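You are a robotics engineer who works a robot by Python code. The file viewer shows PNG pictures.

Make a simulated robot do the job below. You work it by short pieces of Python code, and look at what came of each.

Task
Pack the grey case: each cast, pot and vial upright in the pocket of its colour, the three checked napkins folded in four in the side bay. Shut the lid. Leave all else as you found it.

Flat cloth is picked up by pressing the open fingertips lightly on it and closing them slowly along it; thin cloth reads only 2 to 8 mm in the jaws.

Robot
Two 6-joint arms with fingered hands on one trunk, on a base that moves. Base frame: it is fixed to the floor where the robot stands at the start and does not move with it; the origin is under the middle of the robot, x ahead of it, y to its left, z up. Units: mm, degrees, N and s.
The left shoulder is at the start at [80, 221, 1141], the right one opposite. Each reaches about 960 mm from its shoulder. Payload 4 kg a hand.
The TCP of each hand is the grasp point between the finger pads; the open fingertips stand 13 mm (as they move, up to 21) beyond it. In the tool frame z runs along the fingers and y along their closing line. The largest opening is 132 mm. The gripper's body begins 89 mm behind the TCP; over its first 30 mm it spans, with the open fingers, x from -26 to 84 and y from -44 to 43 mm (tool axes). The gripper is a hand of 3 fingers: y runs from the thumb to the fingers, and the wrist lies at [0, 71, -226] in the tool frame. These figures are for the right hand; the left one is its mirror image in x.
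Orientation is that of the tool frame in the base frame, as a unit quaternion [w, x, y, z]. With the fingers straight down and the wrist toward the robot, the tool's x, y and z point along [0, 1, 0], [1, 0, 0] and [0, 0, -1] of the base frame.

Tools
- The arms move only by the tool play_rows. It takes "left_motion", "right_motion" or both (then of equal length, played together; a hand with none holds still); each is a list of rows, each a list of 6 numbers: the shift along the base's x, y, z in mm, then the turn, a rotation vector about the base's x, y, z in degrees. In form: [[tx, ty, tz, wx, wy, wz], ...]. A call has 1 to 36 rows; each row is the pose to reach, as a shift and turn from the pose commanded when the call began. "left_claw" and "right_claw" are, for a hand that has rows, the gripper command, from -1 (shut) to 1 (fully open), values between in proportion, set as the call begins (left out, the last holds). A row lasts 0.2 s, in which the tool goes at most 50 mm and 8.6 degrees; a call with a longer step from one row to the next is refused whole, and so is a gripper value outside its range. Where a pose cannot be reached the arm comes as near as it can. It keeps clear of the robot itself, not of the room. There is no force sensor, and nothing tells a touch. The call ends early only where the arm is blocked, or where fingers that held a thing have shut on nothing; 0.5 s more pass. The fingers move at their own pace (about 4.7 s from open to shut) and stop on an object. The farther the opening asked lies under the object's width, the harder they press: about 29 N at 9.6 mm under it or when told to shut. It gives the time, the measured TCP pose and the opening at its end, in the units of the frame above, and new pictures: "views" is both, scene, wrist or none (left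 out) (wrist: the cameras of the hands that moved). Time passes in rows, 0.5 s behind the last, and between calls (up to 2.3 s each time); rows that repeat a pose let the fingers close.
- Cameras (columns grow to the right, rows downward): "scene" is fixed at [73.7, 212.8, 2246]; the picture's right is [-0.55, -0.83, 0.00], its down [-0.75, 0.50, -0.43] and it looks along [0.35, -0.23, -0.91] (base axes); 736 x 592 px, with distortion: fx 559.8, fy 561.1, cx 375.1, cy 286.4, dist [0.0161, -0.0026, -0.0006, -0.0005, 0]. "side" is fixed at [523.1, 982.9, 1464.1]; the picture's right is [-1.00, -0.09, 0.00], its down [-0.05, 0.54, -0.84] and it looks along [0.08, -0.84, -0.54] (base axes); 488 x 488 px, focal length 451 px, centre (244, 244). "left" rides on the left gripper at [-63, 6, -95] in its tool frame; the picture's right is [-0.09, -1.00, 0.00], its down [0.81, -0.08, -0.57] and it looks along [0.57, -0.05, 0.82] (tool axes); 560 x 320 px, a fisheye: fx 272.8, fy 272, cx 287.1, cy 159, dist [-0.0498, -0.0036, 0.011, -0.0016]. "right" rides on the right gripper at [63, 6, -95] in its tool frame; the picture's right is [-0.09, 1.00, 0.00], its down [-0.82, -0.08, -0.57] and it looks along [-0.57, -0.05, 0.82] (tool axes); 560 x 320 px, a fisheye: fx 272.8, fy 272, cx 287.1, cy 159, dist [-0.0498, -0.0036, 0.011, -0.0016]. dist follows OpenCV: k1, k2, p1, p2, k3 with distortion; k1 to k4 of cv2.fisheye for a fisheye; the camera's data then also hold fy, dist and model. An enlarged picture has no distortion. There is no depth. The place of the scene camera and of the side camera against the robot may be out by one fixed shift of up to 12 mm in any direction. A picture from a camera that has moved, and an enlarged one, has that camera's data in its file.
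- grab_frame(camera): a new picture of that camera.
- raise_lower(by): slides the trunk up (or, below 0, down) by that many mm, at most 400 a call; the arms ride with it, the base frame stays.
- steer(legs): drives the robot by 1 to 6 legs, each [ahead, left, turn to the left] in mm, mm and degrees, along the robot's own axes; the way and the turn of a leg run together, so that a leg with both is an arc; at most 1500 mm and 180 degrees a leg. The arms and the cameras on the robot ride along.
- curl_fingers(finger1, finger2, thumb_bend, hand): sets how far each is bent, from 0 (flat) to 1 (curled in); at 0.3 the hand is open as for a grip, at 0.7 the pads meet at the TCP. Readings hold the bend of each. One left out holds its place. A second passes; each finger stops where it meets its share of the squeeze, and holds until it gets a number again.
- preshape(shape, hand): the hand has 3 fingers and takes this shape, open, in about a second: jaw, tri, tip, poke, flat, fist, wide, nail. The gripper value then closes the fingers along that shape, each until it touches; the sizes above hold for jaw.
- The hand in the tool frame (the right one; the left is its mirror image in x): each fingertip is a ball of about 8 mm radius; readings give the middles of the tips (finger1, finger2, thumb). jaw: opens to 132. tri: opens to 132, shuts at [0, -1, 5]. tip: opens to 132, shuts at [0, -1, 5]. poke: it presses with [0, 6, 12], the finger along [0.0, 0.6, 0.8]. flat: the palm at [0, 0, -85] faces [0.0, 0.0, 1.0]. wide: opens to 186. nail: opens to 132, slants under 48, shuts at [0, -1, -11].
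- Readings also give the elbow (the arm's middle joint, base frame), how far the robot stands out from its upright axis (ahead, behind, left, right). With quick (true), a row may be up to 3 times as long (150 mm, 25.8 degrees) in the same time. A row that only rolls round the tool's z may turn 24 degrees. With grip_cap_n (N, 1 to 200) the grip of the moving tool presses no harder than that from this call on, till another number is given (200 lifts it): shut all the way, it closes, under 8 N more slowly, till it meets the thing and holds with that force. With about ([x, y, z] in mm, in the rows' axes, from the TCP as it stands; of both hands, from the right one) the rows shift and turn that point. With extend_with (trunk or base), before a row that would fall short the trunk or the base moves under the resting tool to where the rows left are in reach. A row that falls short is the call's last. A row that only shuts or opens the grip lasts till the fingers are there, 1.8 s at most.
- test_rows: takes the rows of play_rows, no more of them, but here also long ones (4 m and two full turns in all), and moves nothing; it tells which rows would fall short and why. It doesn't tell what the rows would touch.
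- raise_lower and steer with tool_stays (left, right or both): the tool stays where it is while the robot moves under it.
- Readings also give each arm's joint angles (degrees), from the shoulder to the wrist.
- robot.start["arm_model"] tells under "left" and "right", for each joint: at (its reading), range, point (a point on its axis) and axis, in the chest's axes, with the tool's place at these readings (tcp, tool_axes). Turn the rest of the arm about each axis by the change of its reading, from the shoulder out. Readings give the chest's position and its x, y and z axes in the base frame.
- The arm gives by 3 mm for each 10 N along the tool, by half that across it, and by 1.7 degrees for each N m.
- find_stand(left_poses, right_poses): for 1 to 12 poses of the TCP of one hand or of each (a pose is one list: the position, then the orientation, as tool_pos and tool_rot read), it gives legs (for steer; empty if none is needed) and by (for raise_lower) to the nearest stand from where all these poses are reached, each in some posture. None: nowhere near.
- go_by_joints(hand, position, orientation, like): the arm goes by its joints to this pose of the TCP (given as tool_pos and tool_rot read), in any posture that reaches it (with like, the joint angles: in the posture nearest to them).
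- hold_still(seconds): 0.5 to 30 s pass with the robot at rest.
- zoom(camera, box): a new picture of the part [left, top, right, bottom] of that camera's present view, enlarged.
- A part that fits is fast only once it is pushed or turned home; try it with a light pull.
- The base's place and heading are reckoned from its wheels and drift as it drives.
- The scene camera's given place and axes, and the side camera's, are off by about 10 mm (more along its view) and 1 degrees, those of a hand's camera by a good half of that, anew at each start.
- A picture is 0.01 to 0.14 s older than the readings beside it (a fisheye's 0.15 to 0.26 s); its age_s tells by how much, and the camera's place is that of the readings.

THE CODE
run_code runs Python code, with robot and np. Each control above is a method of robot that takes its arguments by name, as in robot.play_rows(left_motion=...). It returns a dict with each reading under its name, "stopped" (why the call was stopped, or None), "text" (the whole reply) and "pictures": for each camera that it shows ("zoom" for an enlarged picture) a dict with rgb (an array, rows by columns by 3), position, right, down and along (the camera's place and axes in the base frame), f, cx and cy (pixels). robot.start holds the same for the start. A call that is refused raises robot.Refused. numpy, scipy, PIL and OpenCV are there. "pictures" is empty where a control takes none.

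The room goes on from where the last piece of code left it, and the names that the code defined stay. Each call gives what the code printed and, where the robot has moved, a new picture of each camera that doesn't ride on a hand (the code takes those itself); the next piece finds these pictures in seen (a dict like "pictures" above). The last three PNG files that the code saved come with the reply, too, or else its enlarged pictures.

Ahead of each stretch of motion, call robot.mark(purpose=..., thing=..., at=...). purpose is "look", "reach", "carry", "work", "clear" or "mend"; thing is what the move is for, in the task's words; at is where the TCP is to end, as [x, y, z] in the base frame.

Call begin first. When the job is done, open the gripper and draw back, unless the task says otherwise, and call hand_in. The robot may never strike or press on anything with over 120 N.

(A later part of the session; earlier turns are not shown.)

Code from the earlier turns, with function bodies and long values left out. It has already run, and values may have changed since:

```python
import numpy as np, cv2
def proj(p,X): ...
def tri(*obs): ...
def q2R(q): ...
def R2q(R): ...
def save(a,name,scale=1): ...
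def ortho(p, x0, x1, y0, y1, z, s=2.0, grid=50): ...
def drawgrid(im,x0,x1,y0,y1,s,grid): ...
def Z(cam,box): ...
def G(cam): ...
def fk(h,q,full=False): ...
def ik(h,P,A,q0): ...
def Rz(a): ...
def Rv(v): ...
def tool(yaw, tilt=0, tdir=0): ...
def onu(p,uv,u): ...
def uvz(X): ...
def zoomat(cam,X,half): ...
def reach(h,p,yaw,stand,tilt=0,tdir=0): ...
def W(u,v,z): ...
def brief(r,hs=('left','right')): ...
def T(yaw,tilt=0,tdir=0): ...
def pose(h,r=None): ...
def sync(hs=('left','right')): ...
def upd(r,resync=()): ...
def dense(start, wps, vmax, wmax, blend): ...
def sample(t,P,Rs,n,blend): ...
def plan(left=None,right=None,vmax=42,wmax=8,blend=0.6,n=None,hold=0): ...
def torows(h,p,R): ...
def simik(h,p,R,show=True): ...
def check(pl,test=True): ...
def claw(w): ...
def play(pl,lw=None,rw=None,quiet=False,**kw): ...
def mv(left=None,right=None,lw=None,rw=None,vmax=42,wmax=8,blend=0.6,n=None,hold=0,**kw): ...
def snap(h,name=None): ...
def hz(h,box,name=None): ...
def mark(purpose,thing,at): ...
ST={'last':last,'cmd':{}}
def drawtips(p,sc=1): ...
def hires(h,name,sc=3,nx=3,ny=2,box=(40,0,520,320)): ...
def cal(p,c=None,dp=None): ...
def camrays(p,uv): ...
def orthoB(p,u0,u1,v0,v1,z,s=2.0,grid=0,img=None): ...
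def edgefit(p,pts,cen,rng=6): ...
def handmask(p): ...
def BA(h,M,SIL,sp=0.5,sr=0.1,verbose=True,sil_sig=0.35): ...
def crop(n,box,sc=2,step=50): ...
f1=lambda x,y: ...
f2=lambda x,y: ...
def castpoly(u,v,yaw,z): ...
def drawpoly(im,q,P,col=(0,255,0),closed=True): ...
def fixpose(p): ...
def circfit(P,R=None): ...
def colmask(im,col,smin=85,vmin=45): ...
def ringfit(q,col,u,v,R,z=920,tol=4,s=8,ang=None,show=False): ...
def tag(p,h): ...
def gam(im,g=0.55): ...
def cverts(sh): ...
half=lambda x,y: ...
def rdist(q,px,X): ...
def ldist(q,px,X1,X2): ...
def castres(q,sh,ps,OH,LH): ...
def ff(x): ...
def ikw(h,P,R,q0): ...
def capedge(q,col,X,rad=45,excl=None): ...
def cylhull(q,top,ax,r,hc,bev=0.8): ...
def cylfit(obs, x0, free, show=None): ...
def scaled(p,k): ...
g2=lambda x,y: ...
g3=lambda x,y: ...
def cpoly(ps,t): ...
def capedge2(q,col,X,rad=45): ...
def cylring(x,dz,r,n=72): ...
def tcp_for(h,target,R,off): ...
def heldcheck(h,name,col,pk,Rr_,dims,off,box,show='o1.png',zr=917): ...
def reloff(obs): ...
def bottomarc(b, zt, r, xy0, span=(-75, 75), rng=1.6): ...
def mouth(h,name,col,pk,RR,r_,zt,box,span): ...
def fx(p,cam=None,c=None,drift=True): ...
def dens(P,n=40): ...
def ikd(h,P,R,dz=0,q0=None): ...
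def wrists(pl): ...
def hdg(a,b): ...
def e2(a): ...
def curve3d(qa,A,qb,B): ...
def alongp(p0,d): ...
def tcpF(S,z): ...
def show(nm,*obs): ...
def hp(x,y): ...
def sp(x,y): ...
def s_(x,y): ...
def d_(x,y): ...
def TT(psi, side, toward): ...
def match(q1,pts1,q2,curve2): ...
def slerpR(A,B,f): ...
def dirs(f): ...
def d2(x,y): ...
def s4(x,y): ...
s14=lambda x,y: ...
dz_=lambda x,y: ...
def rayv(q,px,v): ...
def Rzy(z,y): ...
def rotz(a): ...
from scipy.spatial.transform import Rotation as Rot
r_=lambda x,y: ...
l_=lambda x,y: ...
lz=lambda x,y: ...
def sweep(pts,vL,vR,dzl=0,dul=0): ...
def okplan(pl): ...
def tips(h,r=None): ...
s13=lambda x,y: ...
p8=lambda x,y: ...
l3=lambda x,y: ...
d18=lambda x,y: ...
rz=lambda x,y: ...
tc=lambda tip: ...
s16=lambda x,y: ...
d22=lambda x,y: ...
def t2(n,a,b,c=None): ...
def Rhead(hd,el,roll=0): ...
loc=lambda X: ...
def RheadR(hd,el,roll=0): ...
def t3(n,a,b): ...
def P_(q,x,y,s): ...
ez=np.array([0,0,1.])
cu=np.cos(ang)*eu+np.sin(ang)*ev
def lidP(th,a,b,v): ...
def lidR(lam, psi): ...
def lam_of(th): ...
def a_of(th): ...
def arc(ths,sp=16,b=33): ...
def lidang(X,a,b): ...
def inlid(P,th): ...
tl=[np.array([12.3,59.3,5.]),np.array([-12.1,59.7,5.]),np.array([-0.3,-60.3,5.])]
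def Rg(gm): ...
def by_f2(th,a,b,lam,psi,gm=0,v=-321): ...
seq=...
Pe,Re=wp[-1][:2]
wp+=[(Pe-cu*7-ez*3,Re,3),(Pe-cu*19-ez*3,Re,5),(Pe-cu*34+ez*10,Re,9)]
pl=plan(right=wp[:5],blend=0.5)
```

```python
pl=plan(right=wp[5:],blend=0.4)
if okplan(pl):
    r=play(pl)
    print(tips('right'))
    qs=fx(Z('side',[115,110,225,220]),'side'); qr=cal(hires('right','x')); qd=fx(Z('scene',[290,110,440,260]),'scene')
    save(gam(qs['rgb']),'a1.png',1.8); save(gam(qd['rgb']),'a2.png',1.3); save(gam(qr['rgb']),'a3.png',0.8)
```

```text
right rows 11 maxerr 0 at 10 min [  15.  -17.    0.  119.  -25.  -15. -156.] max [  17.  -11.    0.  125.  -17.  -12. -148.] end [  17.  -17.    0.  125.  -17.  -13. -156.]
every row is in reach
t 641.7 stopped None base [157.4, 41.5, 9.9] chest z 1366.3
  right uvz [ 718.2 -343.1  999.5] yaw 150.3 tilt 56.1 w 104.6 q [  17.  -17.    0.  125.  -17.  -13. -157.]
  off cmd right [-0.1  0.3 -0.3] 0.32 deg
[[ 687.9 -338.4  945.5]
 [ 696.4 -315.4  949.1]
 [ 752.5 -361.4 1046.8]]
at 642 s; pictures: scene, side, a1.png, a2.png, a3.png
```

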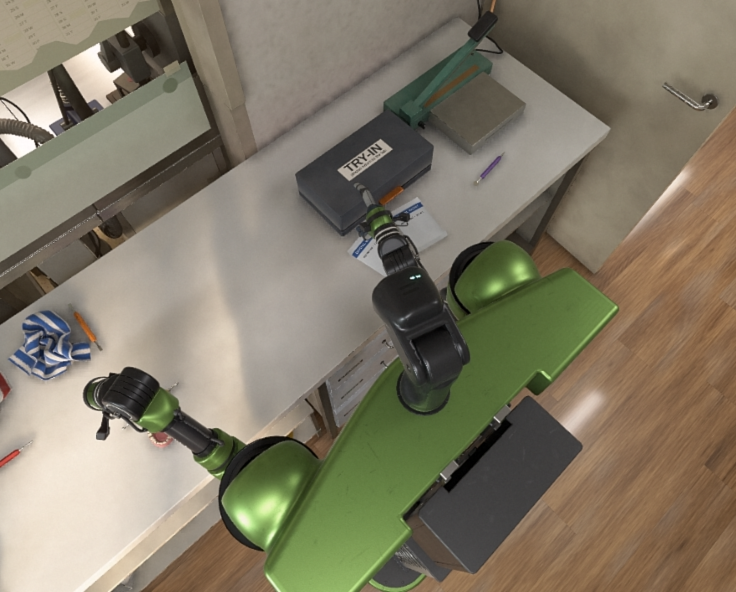

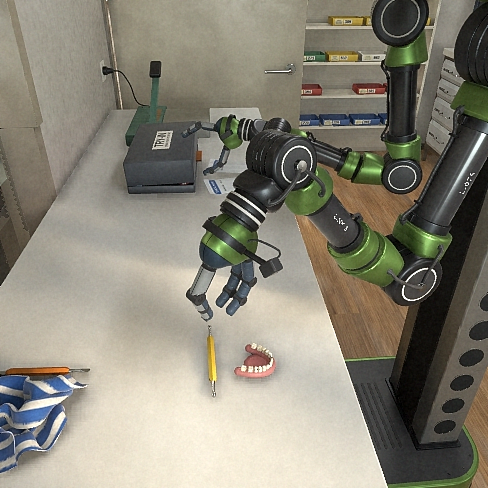

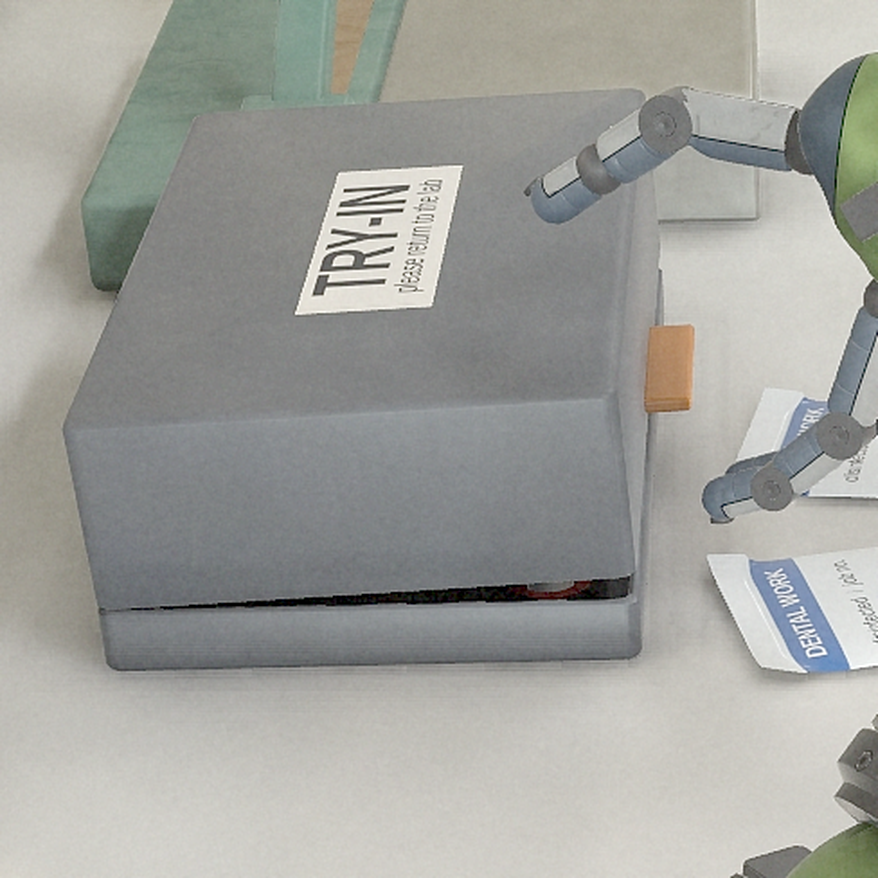

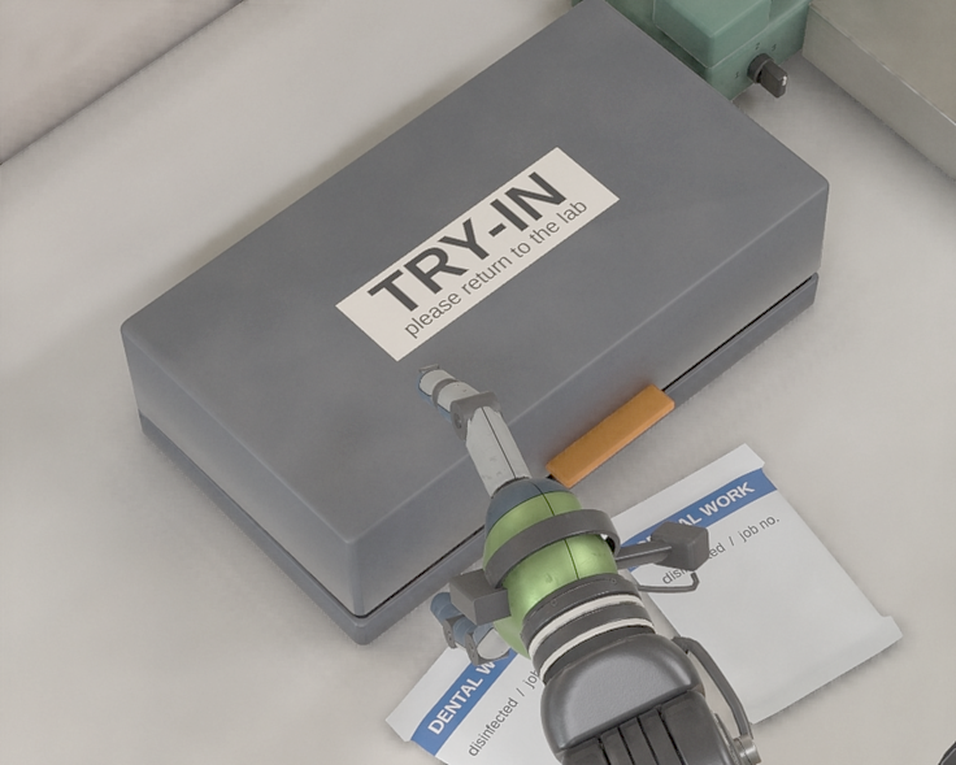

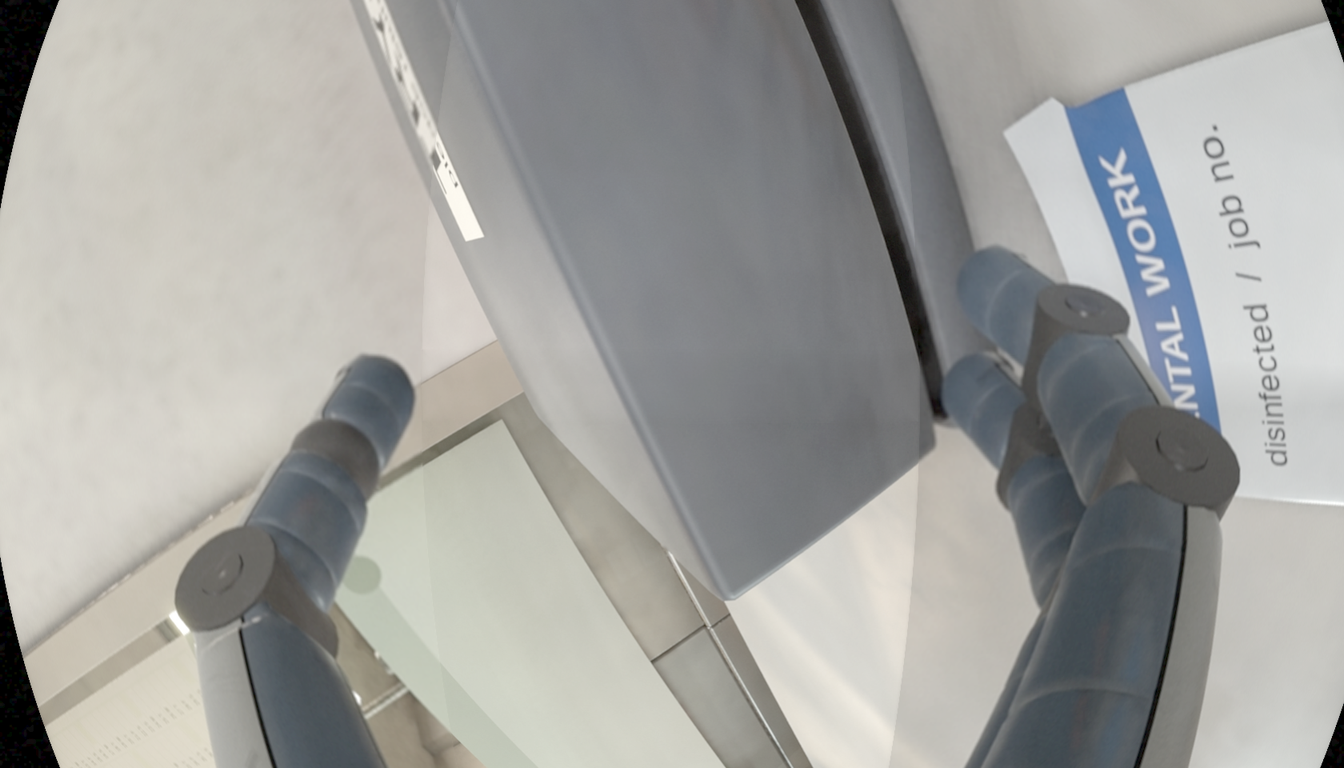

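```python
print('top front L',uvz(tri(P_(qs,613,397,1.8),P_(qd,352,545,1.3),P_(qr,728,600,.8))[0]).round(1),'top back L',uvz(tri(P_(qs,64,430,1.8),P_(qd,121,328,1.3))[0]).round(1),'top front R',uvz(tri(P_(qs,642,90,1.8),P_(qd,828,181,1.3))[0]).round(1))
Rp=T(135,0,0)
mark('reach','lid',W(750,-462,1022))
pl=plan(right=[(W(705,-372,1060),slerpR(Re,Rp,0.3),16),(W(732,-430,1062),slerpR(Re,Rp,0.75),14),(W(750,-462,1042),Rp,11),(W(750,-462,1022),Rp,8)])
if okplan(pl):
    r=play(pl,rw=0,grip_cap_n=200)
    print(tips('right'))
    qs=fx(Z('side',[115,100,225,210]),'side'); save(gam(qs['rgb']),'a1.png',1.8)
```

```text
top front L [ 731.  -286.8 1002.3] top back L [ 920.2 -291.9  992.2] top front R [ 726.6 -631.  1002.4]
right rows 16 maxerr 0 at 6 min [  17.  -15.    0.  102.  -13.  -94. -166.] max [  25.   30.    0.  135.   -9.  -22. -161.] end [  25.   29.    0.  102.  -13.  -92. -165.]
every row is in reach
t 645.5 stopped None base [157.4, 41.5, 9.9] chest z 1366.3
  right uvz [ 750.4 -462.3 1021.6] yaw 135.2 tilt 0.3 w 1.4 q [  25.   28.    0.  102.  -13.  -92. -165.]
  off cmd right [ 0.4 -0.3 -0.4] 0.38 deg
[[ 735.2 -464.6 1016.3]
 [ 752.2 -447.5 1016.4]
 [ 757.1 -469.4 1018. ]]
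at 646 s; pictures: scene, side, a1.png
```

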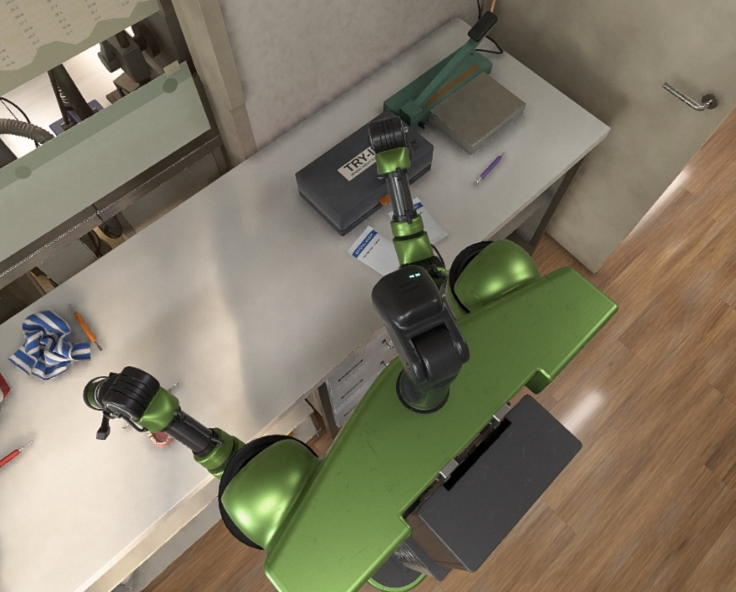

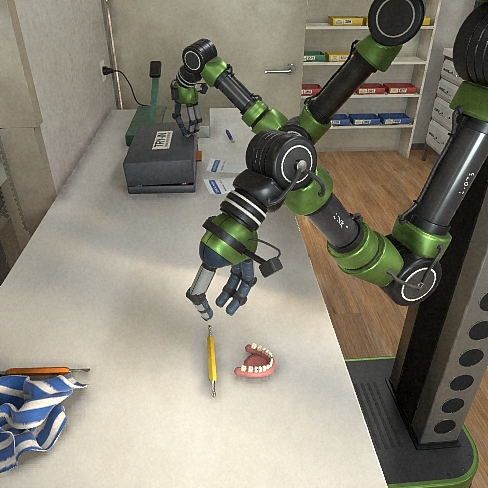

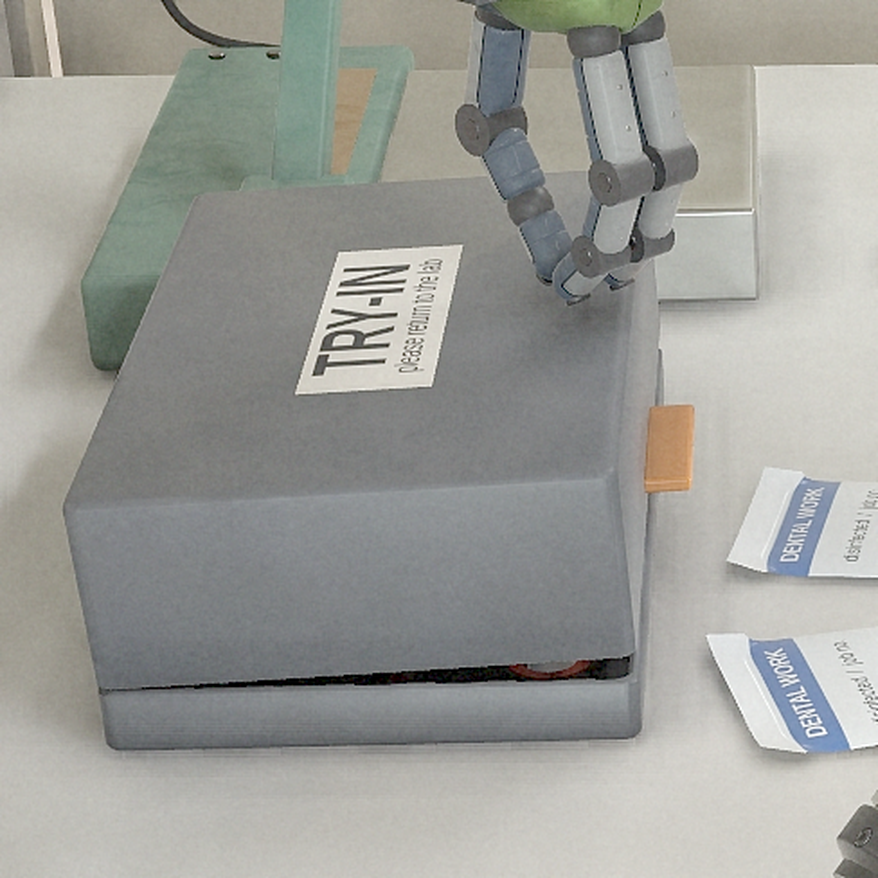

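```python
mark('work','lid',W(754,-462,1000))
pl=plan(right=[(W(754,-462,1015),Rp,5),(W(754,-462,1000),Rp,3.5)],hold=1)
if okplan(pl):
    r=play(pl)
    print(tips('right'))
    qs=fx(Z('side',[115,100,225,210]),'side'); save(gam(qs['rgb']),'a1.png',1.8)
```

```text
right rows 7 maxerr 0 at 0 min [  25.   27.    0.  100.  -13.  -91. -165.] max [  25.   28.    0.  101.  -13.  -89. -164.] end [  25.   27.    0.  100.  -13.  -89. -164.]
every row is in reach
t 647.3 stopped None base [157.3, 41.5, 9.9] chest z 1366.5
  right uvz [ 753.1 -461.9 1009.6] yaw 135.2 tilt 0.8 w 0.0 q [  25.   28.    0.  101.  -13.  -89. -164.]
  off cmd right [-0.9  0.1  9.6] 0.85 deg
[[ 744.3 -470.3 1008.9]
 [ 761.9 -453.5 1007.5]
 [ 752.1 -462.  1009.3]]
at 647 s; pictures: scene, side, a1.png
```

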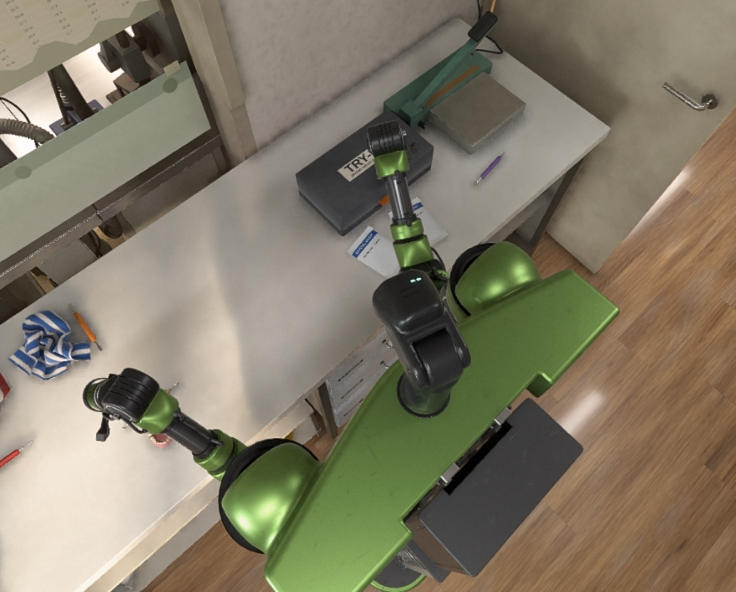

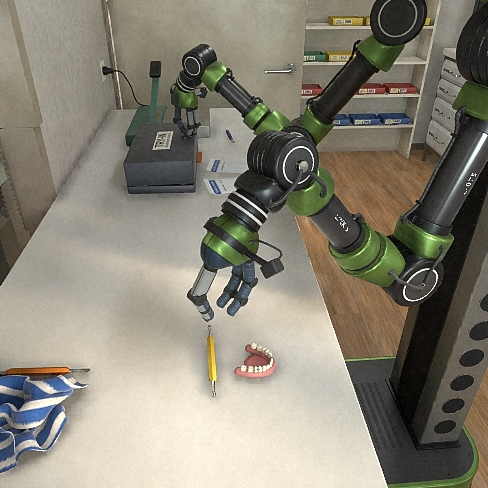

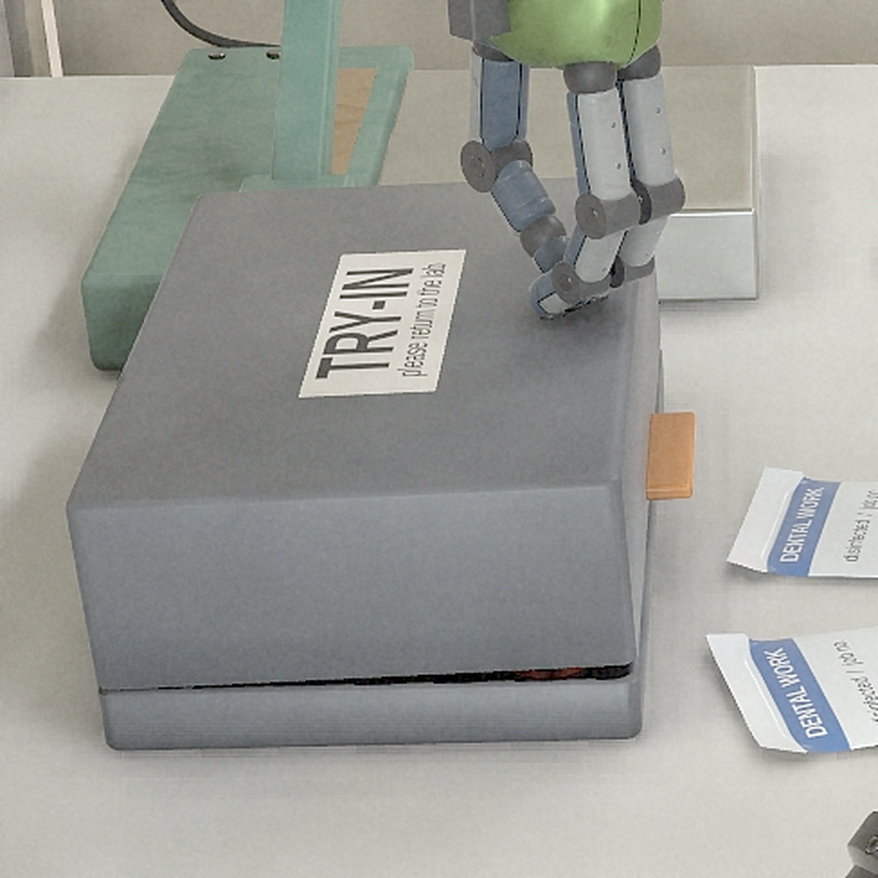

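```python
print(uvz(ST['cmd']['right'][0]).round(1))
mark('work','lid',W(754,-462,994))
pl=plan(right=[(W(754,-462,994),Rp,2.5)],hold=1)
if okplan(pl):
    r=play(pl)
    print(tips('right'))
    qs=fx(Z('side',[115,100,225,210]),'side'); save(gam(qs['rgb']),'a1.png',1.8)
```

```text
[ 754. -462. 1000.]
right rows 4 maxerr 0 at 0 min [  25.   27.    0.   99.  -13.  -88. -164.] max [  25.   27.    0.   99.  -13.  -88. -164.] end [  25.   27.    0.   99.  -13.  -88. -164.]
every row is in reach
t 648.2 stopped None base [157.4, 41.5, 9.9] chest z 1366.4
  right uvz [ 752.9 -462.2 1004.7] yaw 135.2 tilt 0.9 w 0.0 q [  25.   27.    0.  100.  -13.  -89. -164.]
  off cmd right [-1.1 -0.2 10.7] 0.89 deg
[[ 744.1 -470.6 1004. ]
 [ 761.2 -454.  1003.6]
 [ 751.1 -461.  1007. ]]
at 648 s; pictures: scene, side, a1.png
```

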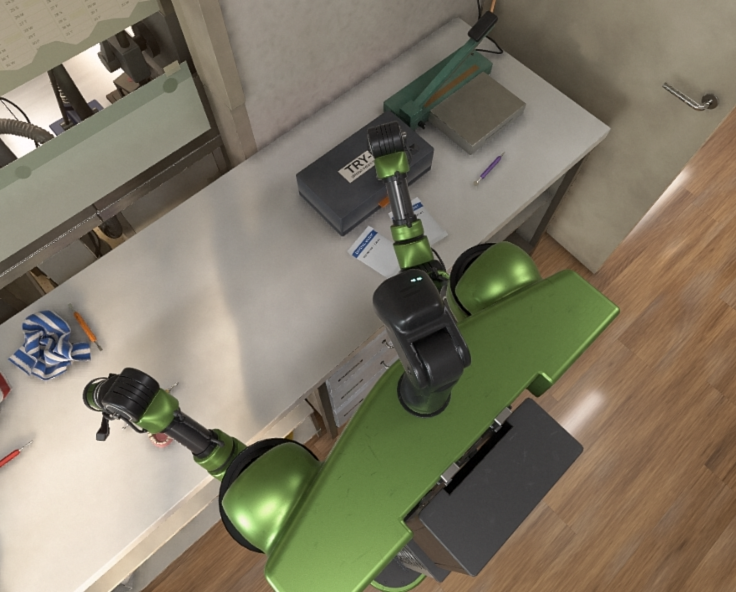

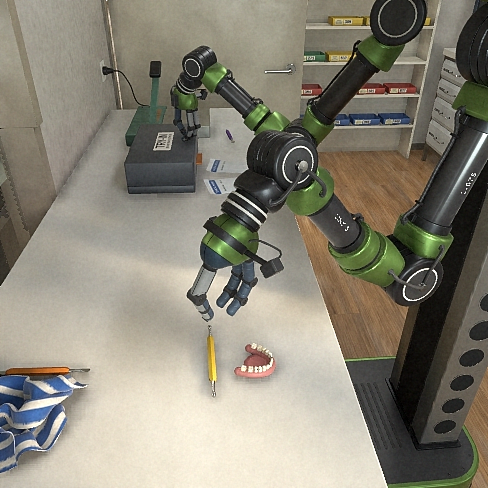

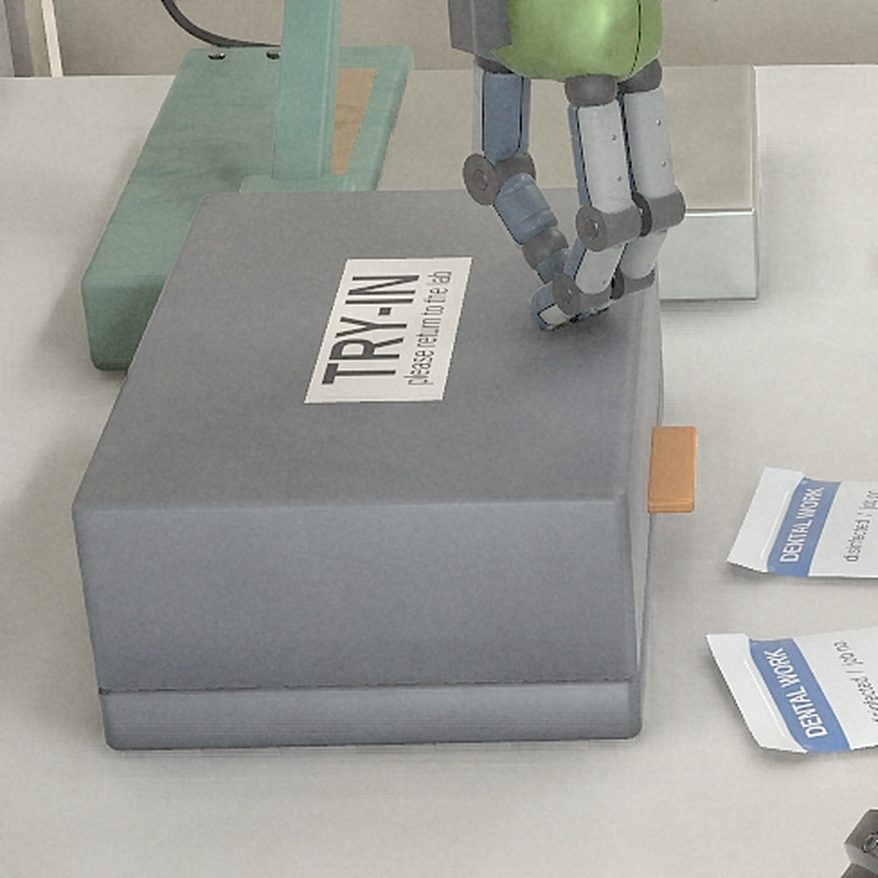

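```python
mark('clear','lid',W(750,-460,1050))
pl=plan(right=[(W(754,-462,1012),Rp,9),(W(750,-460,1050),Rp,16)])
if okplan(pl):
    r=play(pl)
    print(tips('right'))
    qs=fx(Z('side',[115,100,225,210]),'side'); qd=fx(Z('scene',[290,100,450,260]),'scene'); qr=cal(hires('right','x'))
    save(gam(qs['rgb']),'a1.png',1.8); save(gam(qd['rgb']),'a2.png',1.3); save(gam(qr['rgb']),'a3.png',0.7)
```

```text
right rows 5 maxerr 0 at 3 min [  25.   28.    0.   99.  -13.  -95. -165.] max [  25.   31.    0.  102.  -13.  -89. -164.] end [  25.   31.    0.  102.  -13.  -95. -165.]
every row is in reach
t 650.7 stopped None base [157.4, 41.5, 9.9] chest z 1366.3
  right uvz [ 749.8 -460.  1049.4] yaw 135.2 tilt 0.3 w 1.3 q [  25.   31.    0.  104.  -13.  -96. -166.]
  off cmd right [-0.2 -0.  -0.6] 0.30 deg
[[ 737.7 -465.  1044.3]
 [ 755.1 -447.9 1045.6]
 [ 753.2 -463.8 1048.8]]
at 651 s; pictures: scene, side, a1.png, a2.png, a3.png
```

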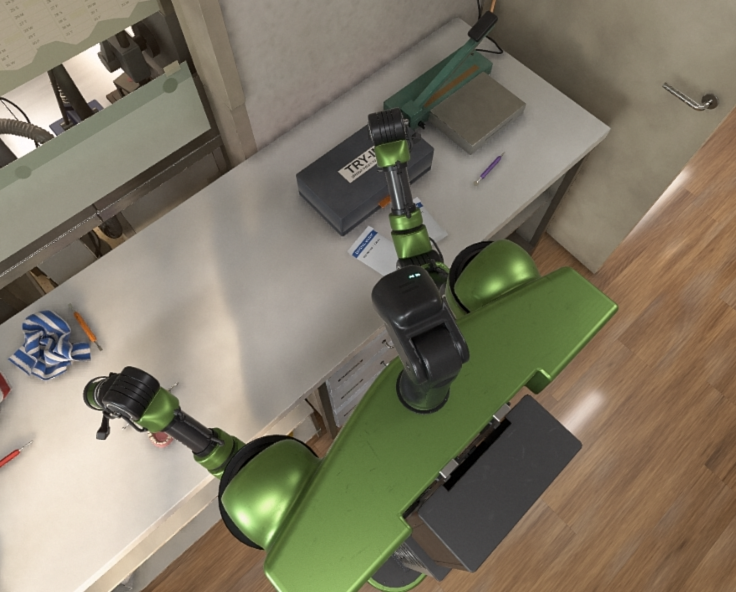

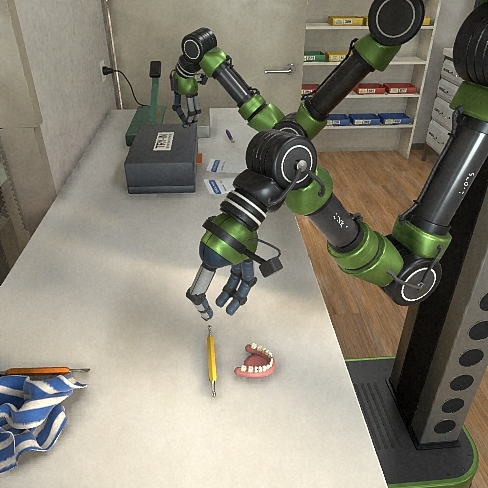

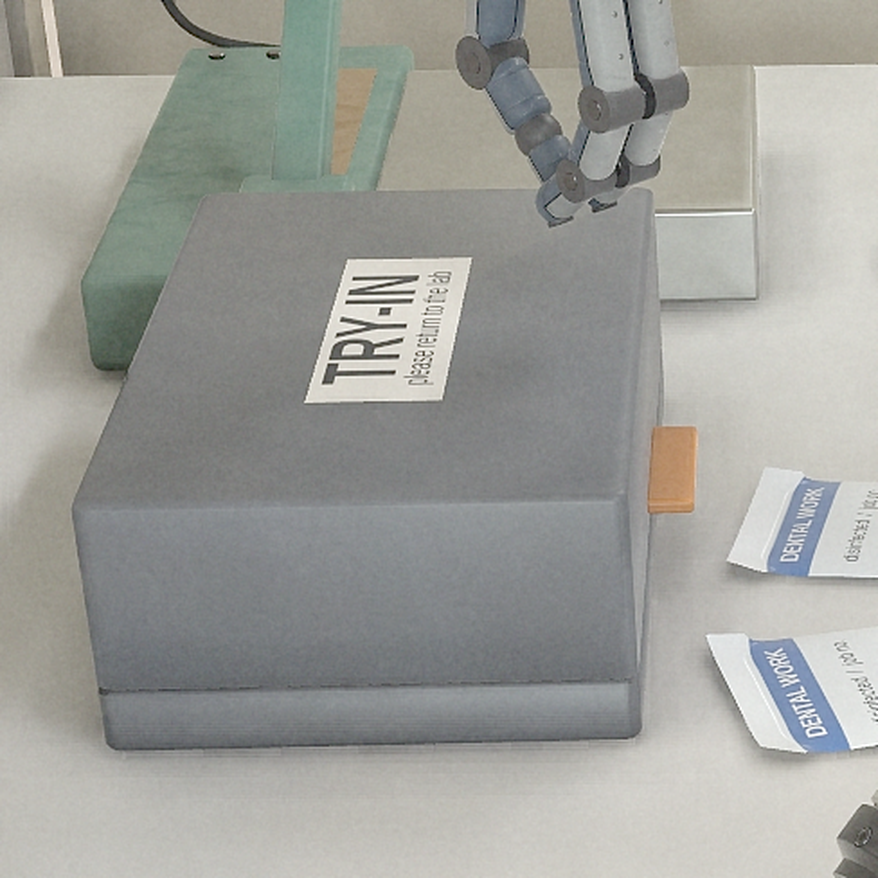

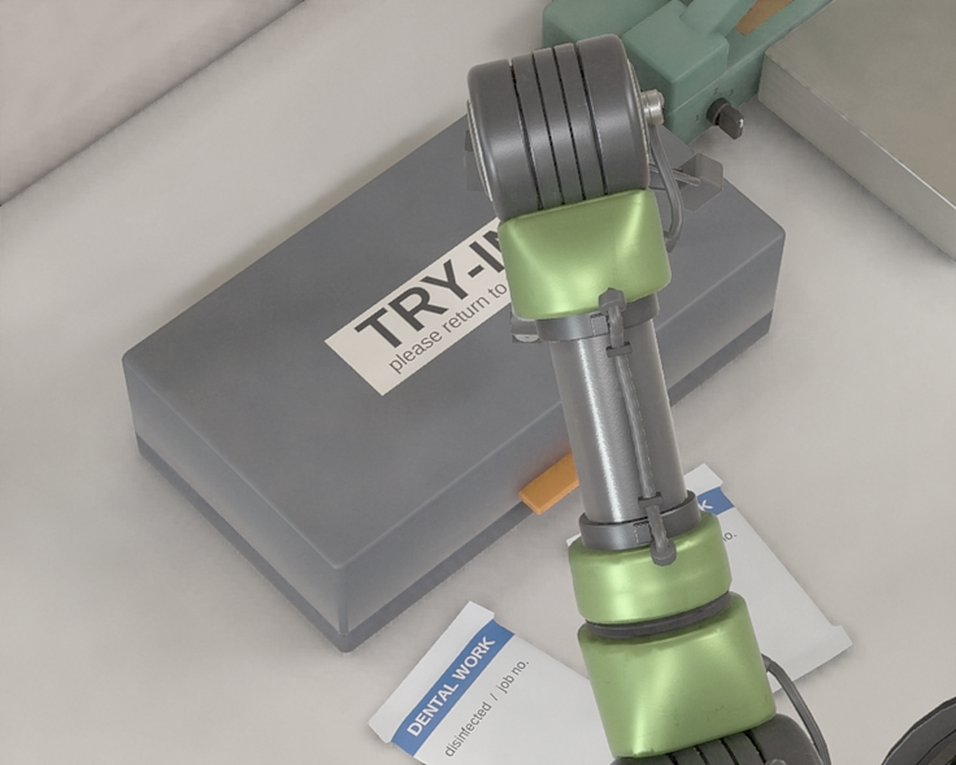

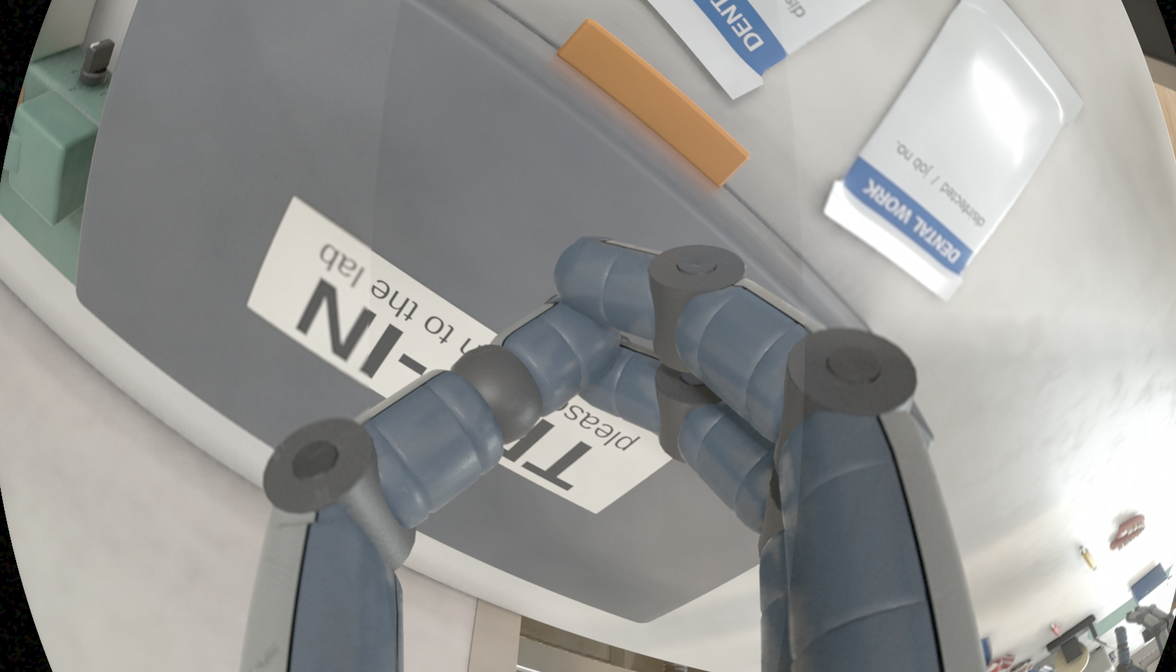

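```python
Rl=pose('left')[1]
mark('clear','grey case',W(640,-670,1100))
pl=plan(left=[(W(640,370,1085),Rl,4)],right=[(W(720,-520,1085),T(125,0,0),14),(W(640,-670,1100),T(100,0,0),14)])
if okplan(pl):
    r=play(pl,lw=130,rw=130)
    qr=cal(hires('right','x')); qd=fx(Z('scene',[270,40,540,290]),'scene')
    save(gam(qr['rgb']),'a3.png',0.8); save(qd['rgb'],'a2.png',1.4)
    st=robot.start['pictures']['scene']['rgb']; nw=robot.grab_frame(camera='scene')['pictures']['scene']['rgb']
    save(np.hstack([st,nw]),'a1.png',1.2)
```

```text
left rows 18 maxerr 0 at 16 min [  15.   11.    0.  130.  -14. -106. -163.] max [  15.   14.    0.  139.  -14.  -94. -160.] end [  15.   14.    0.  139.  -14. -106. -163.]
right rows 18 maxerr 0 at 17 min [  26.   32.    0.   93.  -21. -101. -165.] max [  47.   42.    0.  104.  -13.  -97. -156.] end [  47.   42.    0.   93.  -21.  -99. -156.]
every row is in reach
t 655.6 stopped None base [157.4, 41.5, 9.9] chest z 1366.3
  left uvz [ 640.5  370.7 1083.4] yaw -139.7 tilt 9.8 w 129.6 q [  15.   13.    0.  139.  -14. -105. -163.]
  right uvz [ 639.8 -670.2 1099.4] yaw 100.3 tilt 0.3 w 128.3 q [  47.   42.    0.   93.  -21.  -99. -157.]
  off cmd left [ 0.5  0.7 -1.6] 0.00 deg
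  off cmd right [-0.2 -0.2 -0.6] 0.43 deg
at 656 s; pictures: scene, side, a3.png, a2.png, a1.png
```

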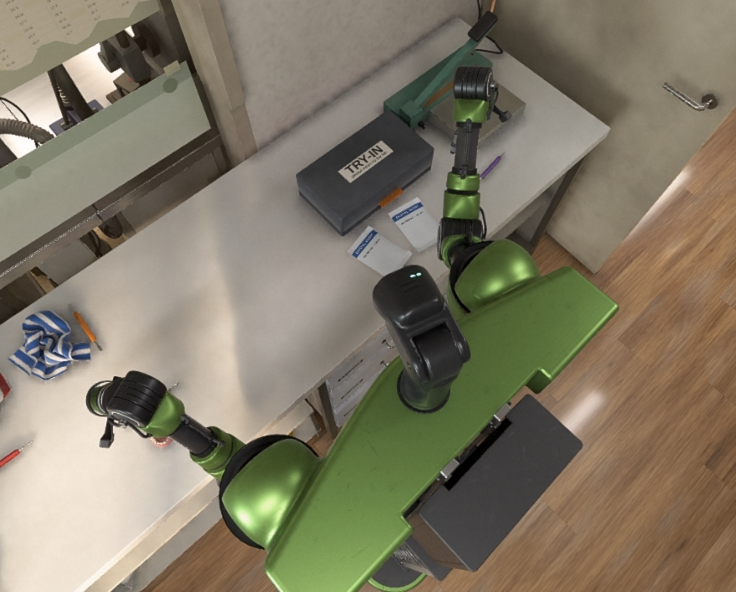

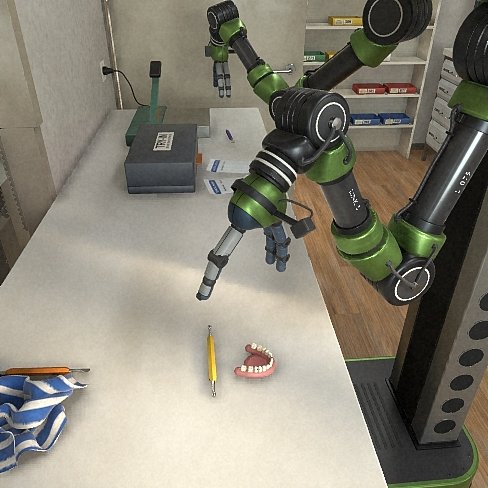

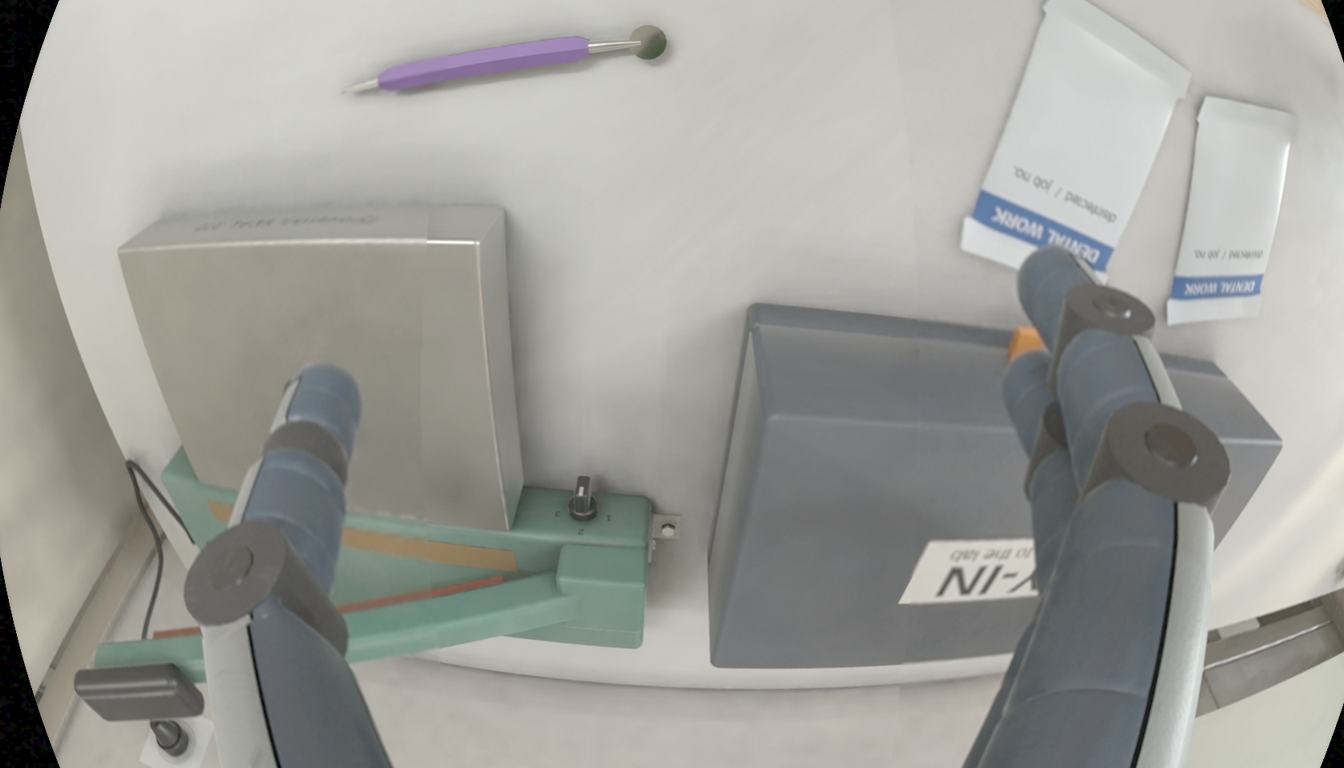

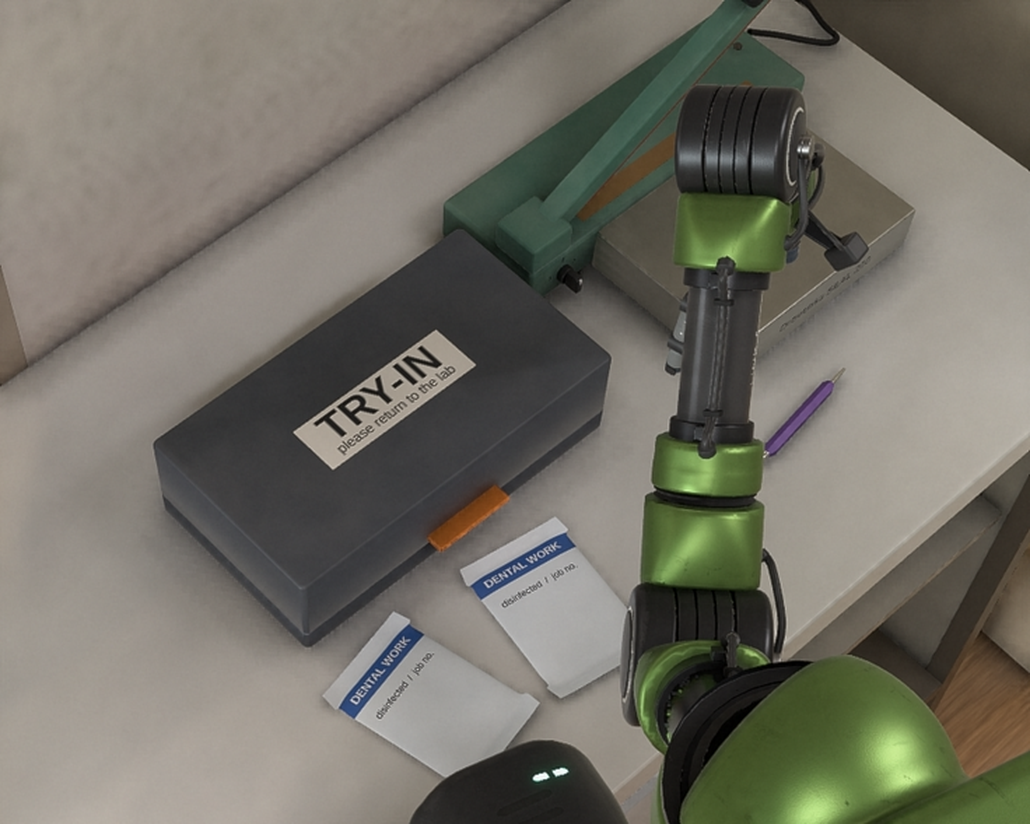

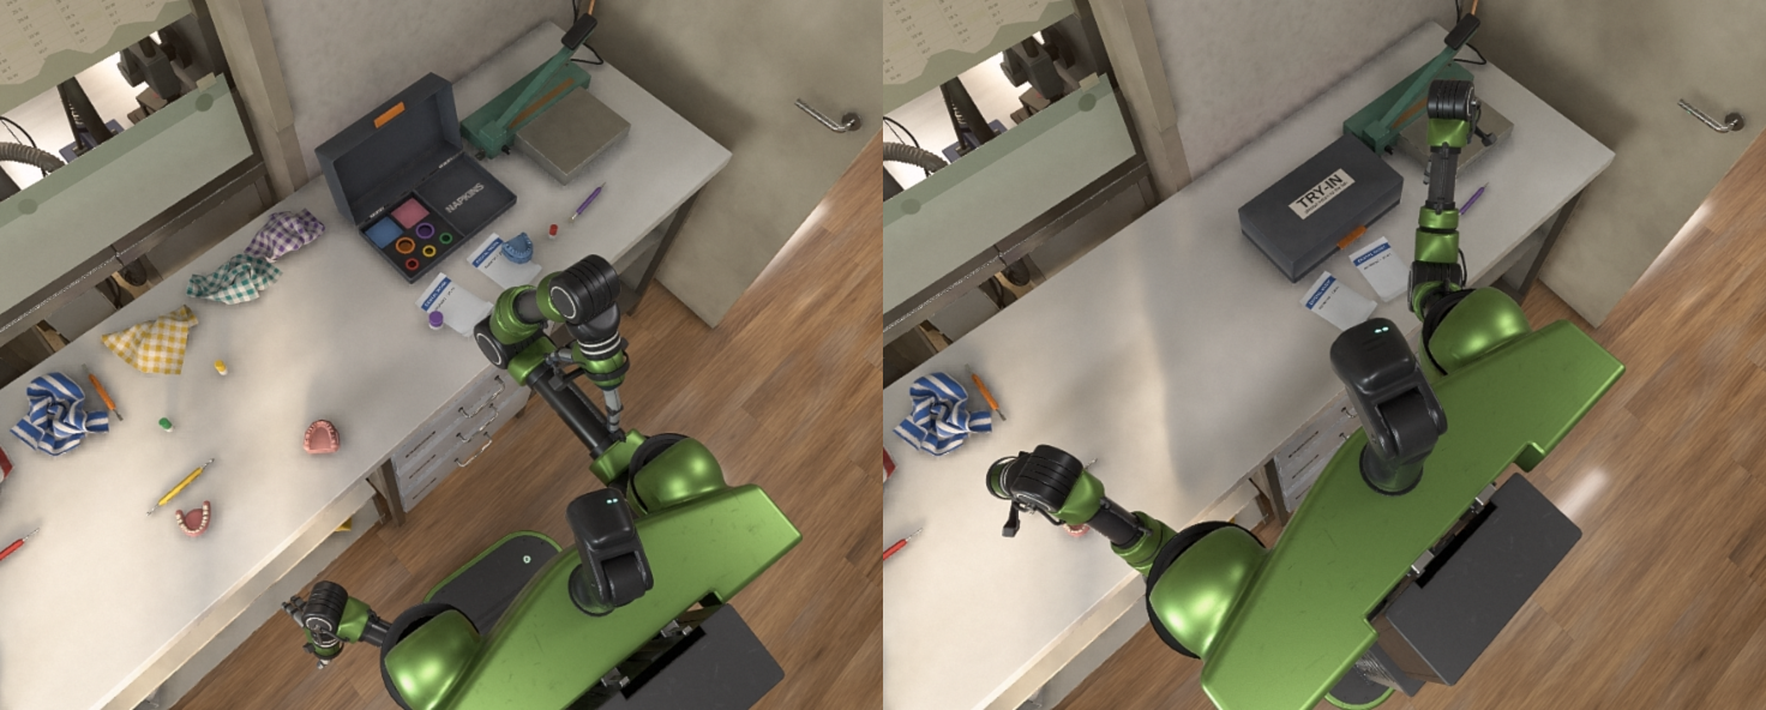

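Request:
hand_in()

```text
Handed in.
```

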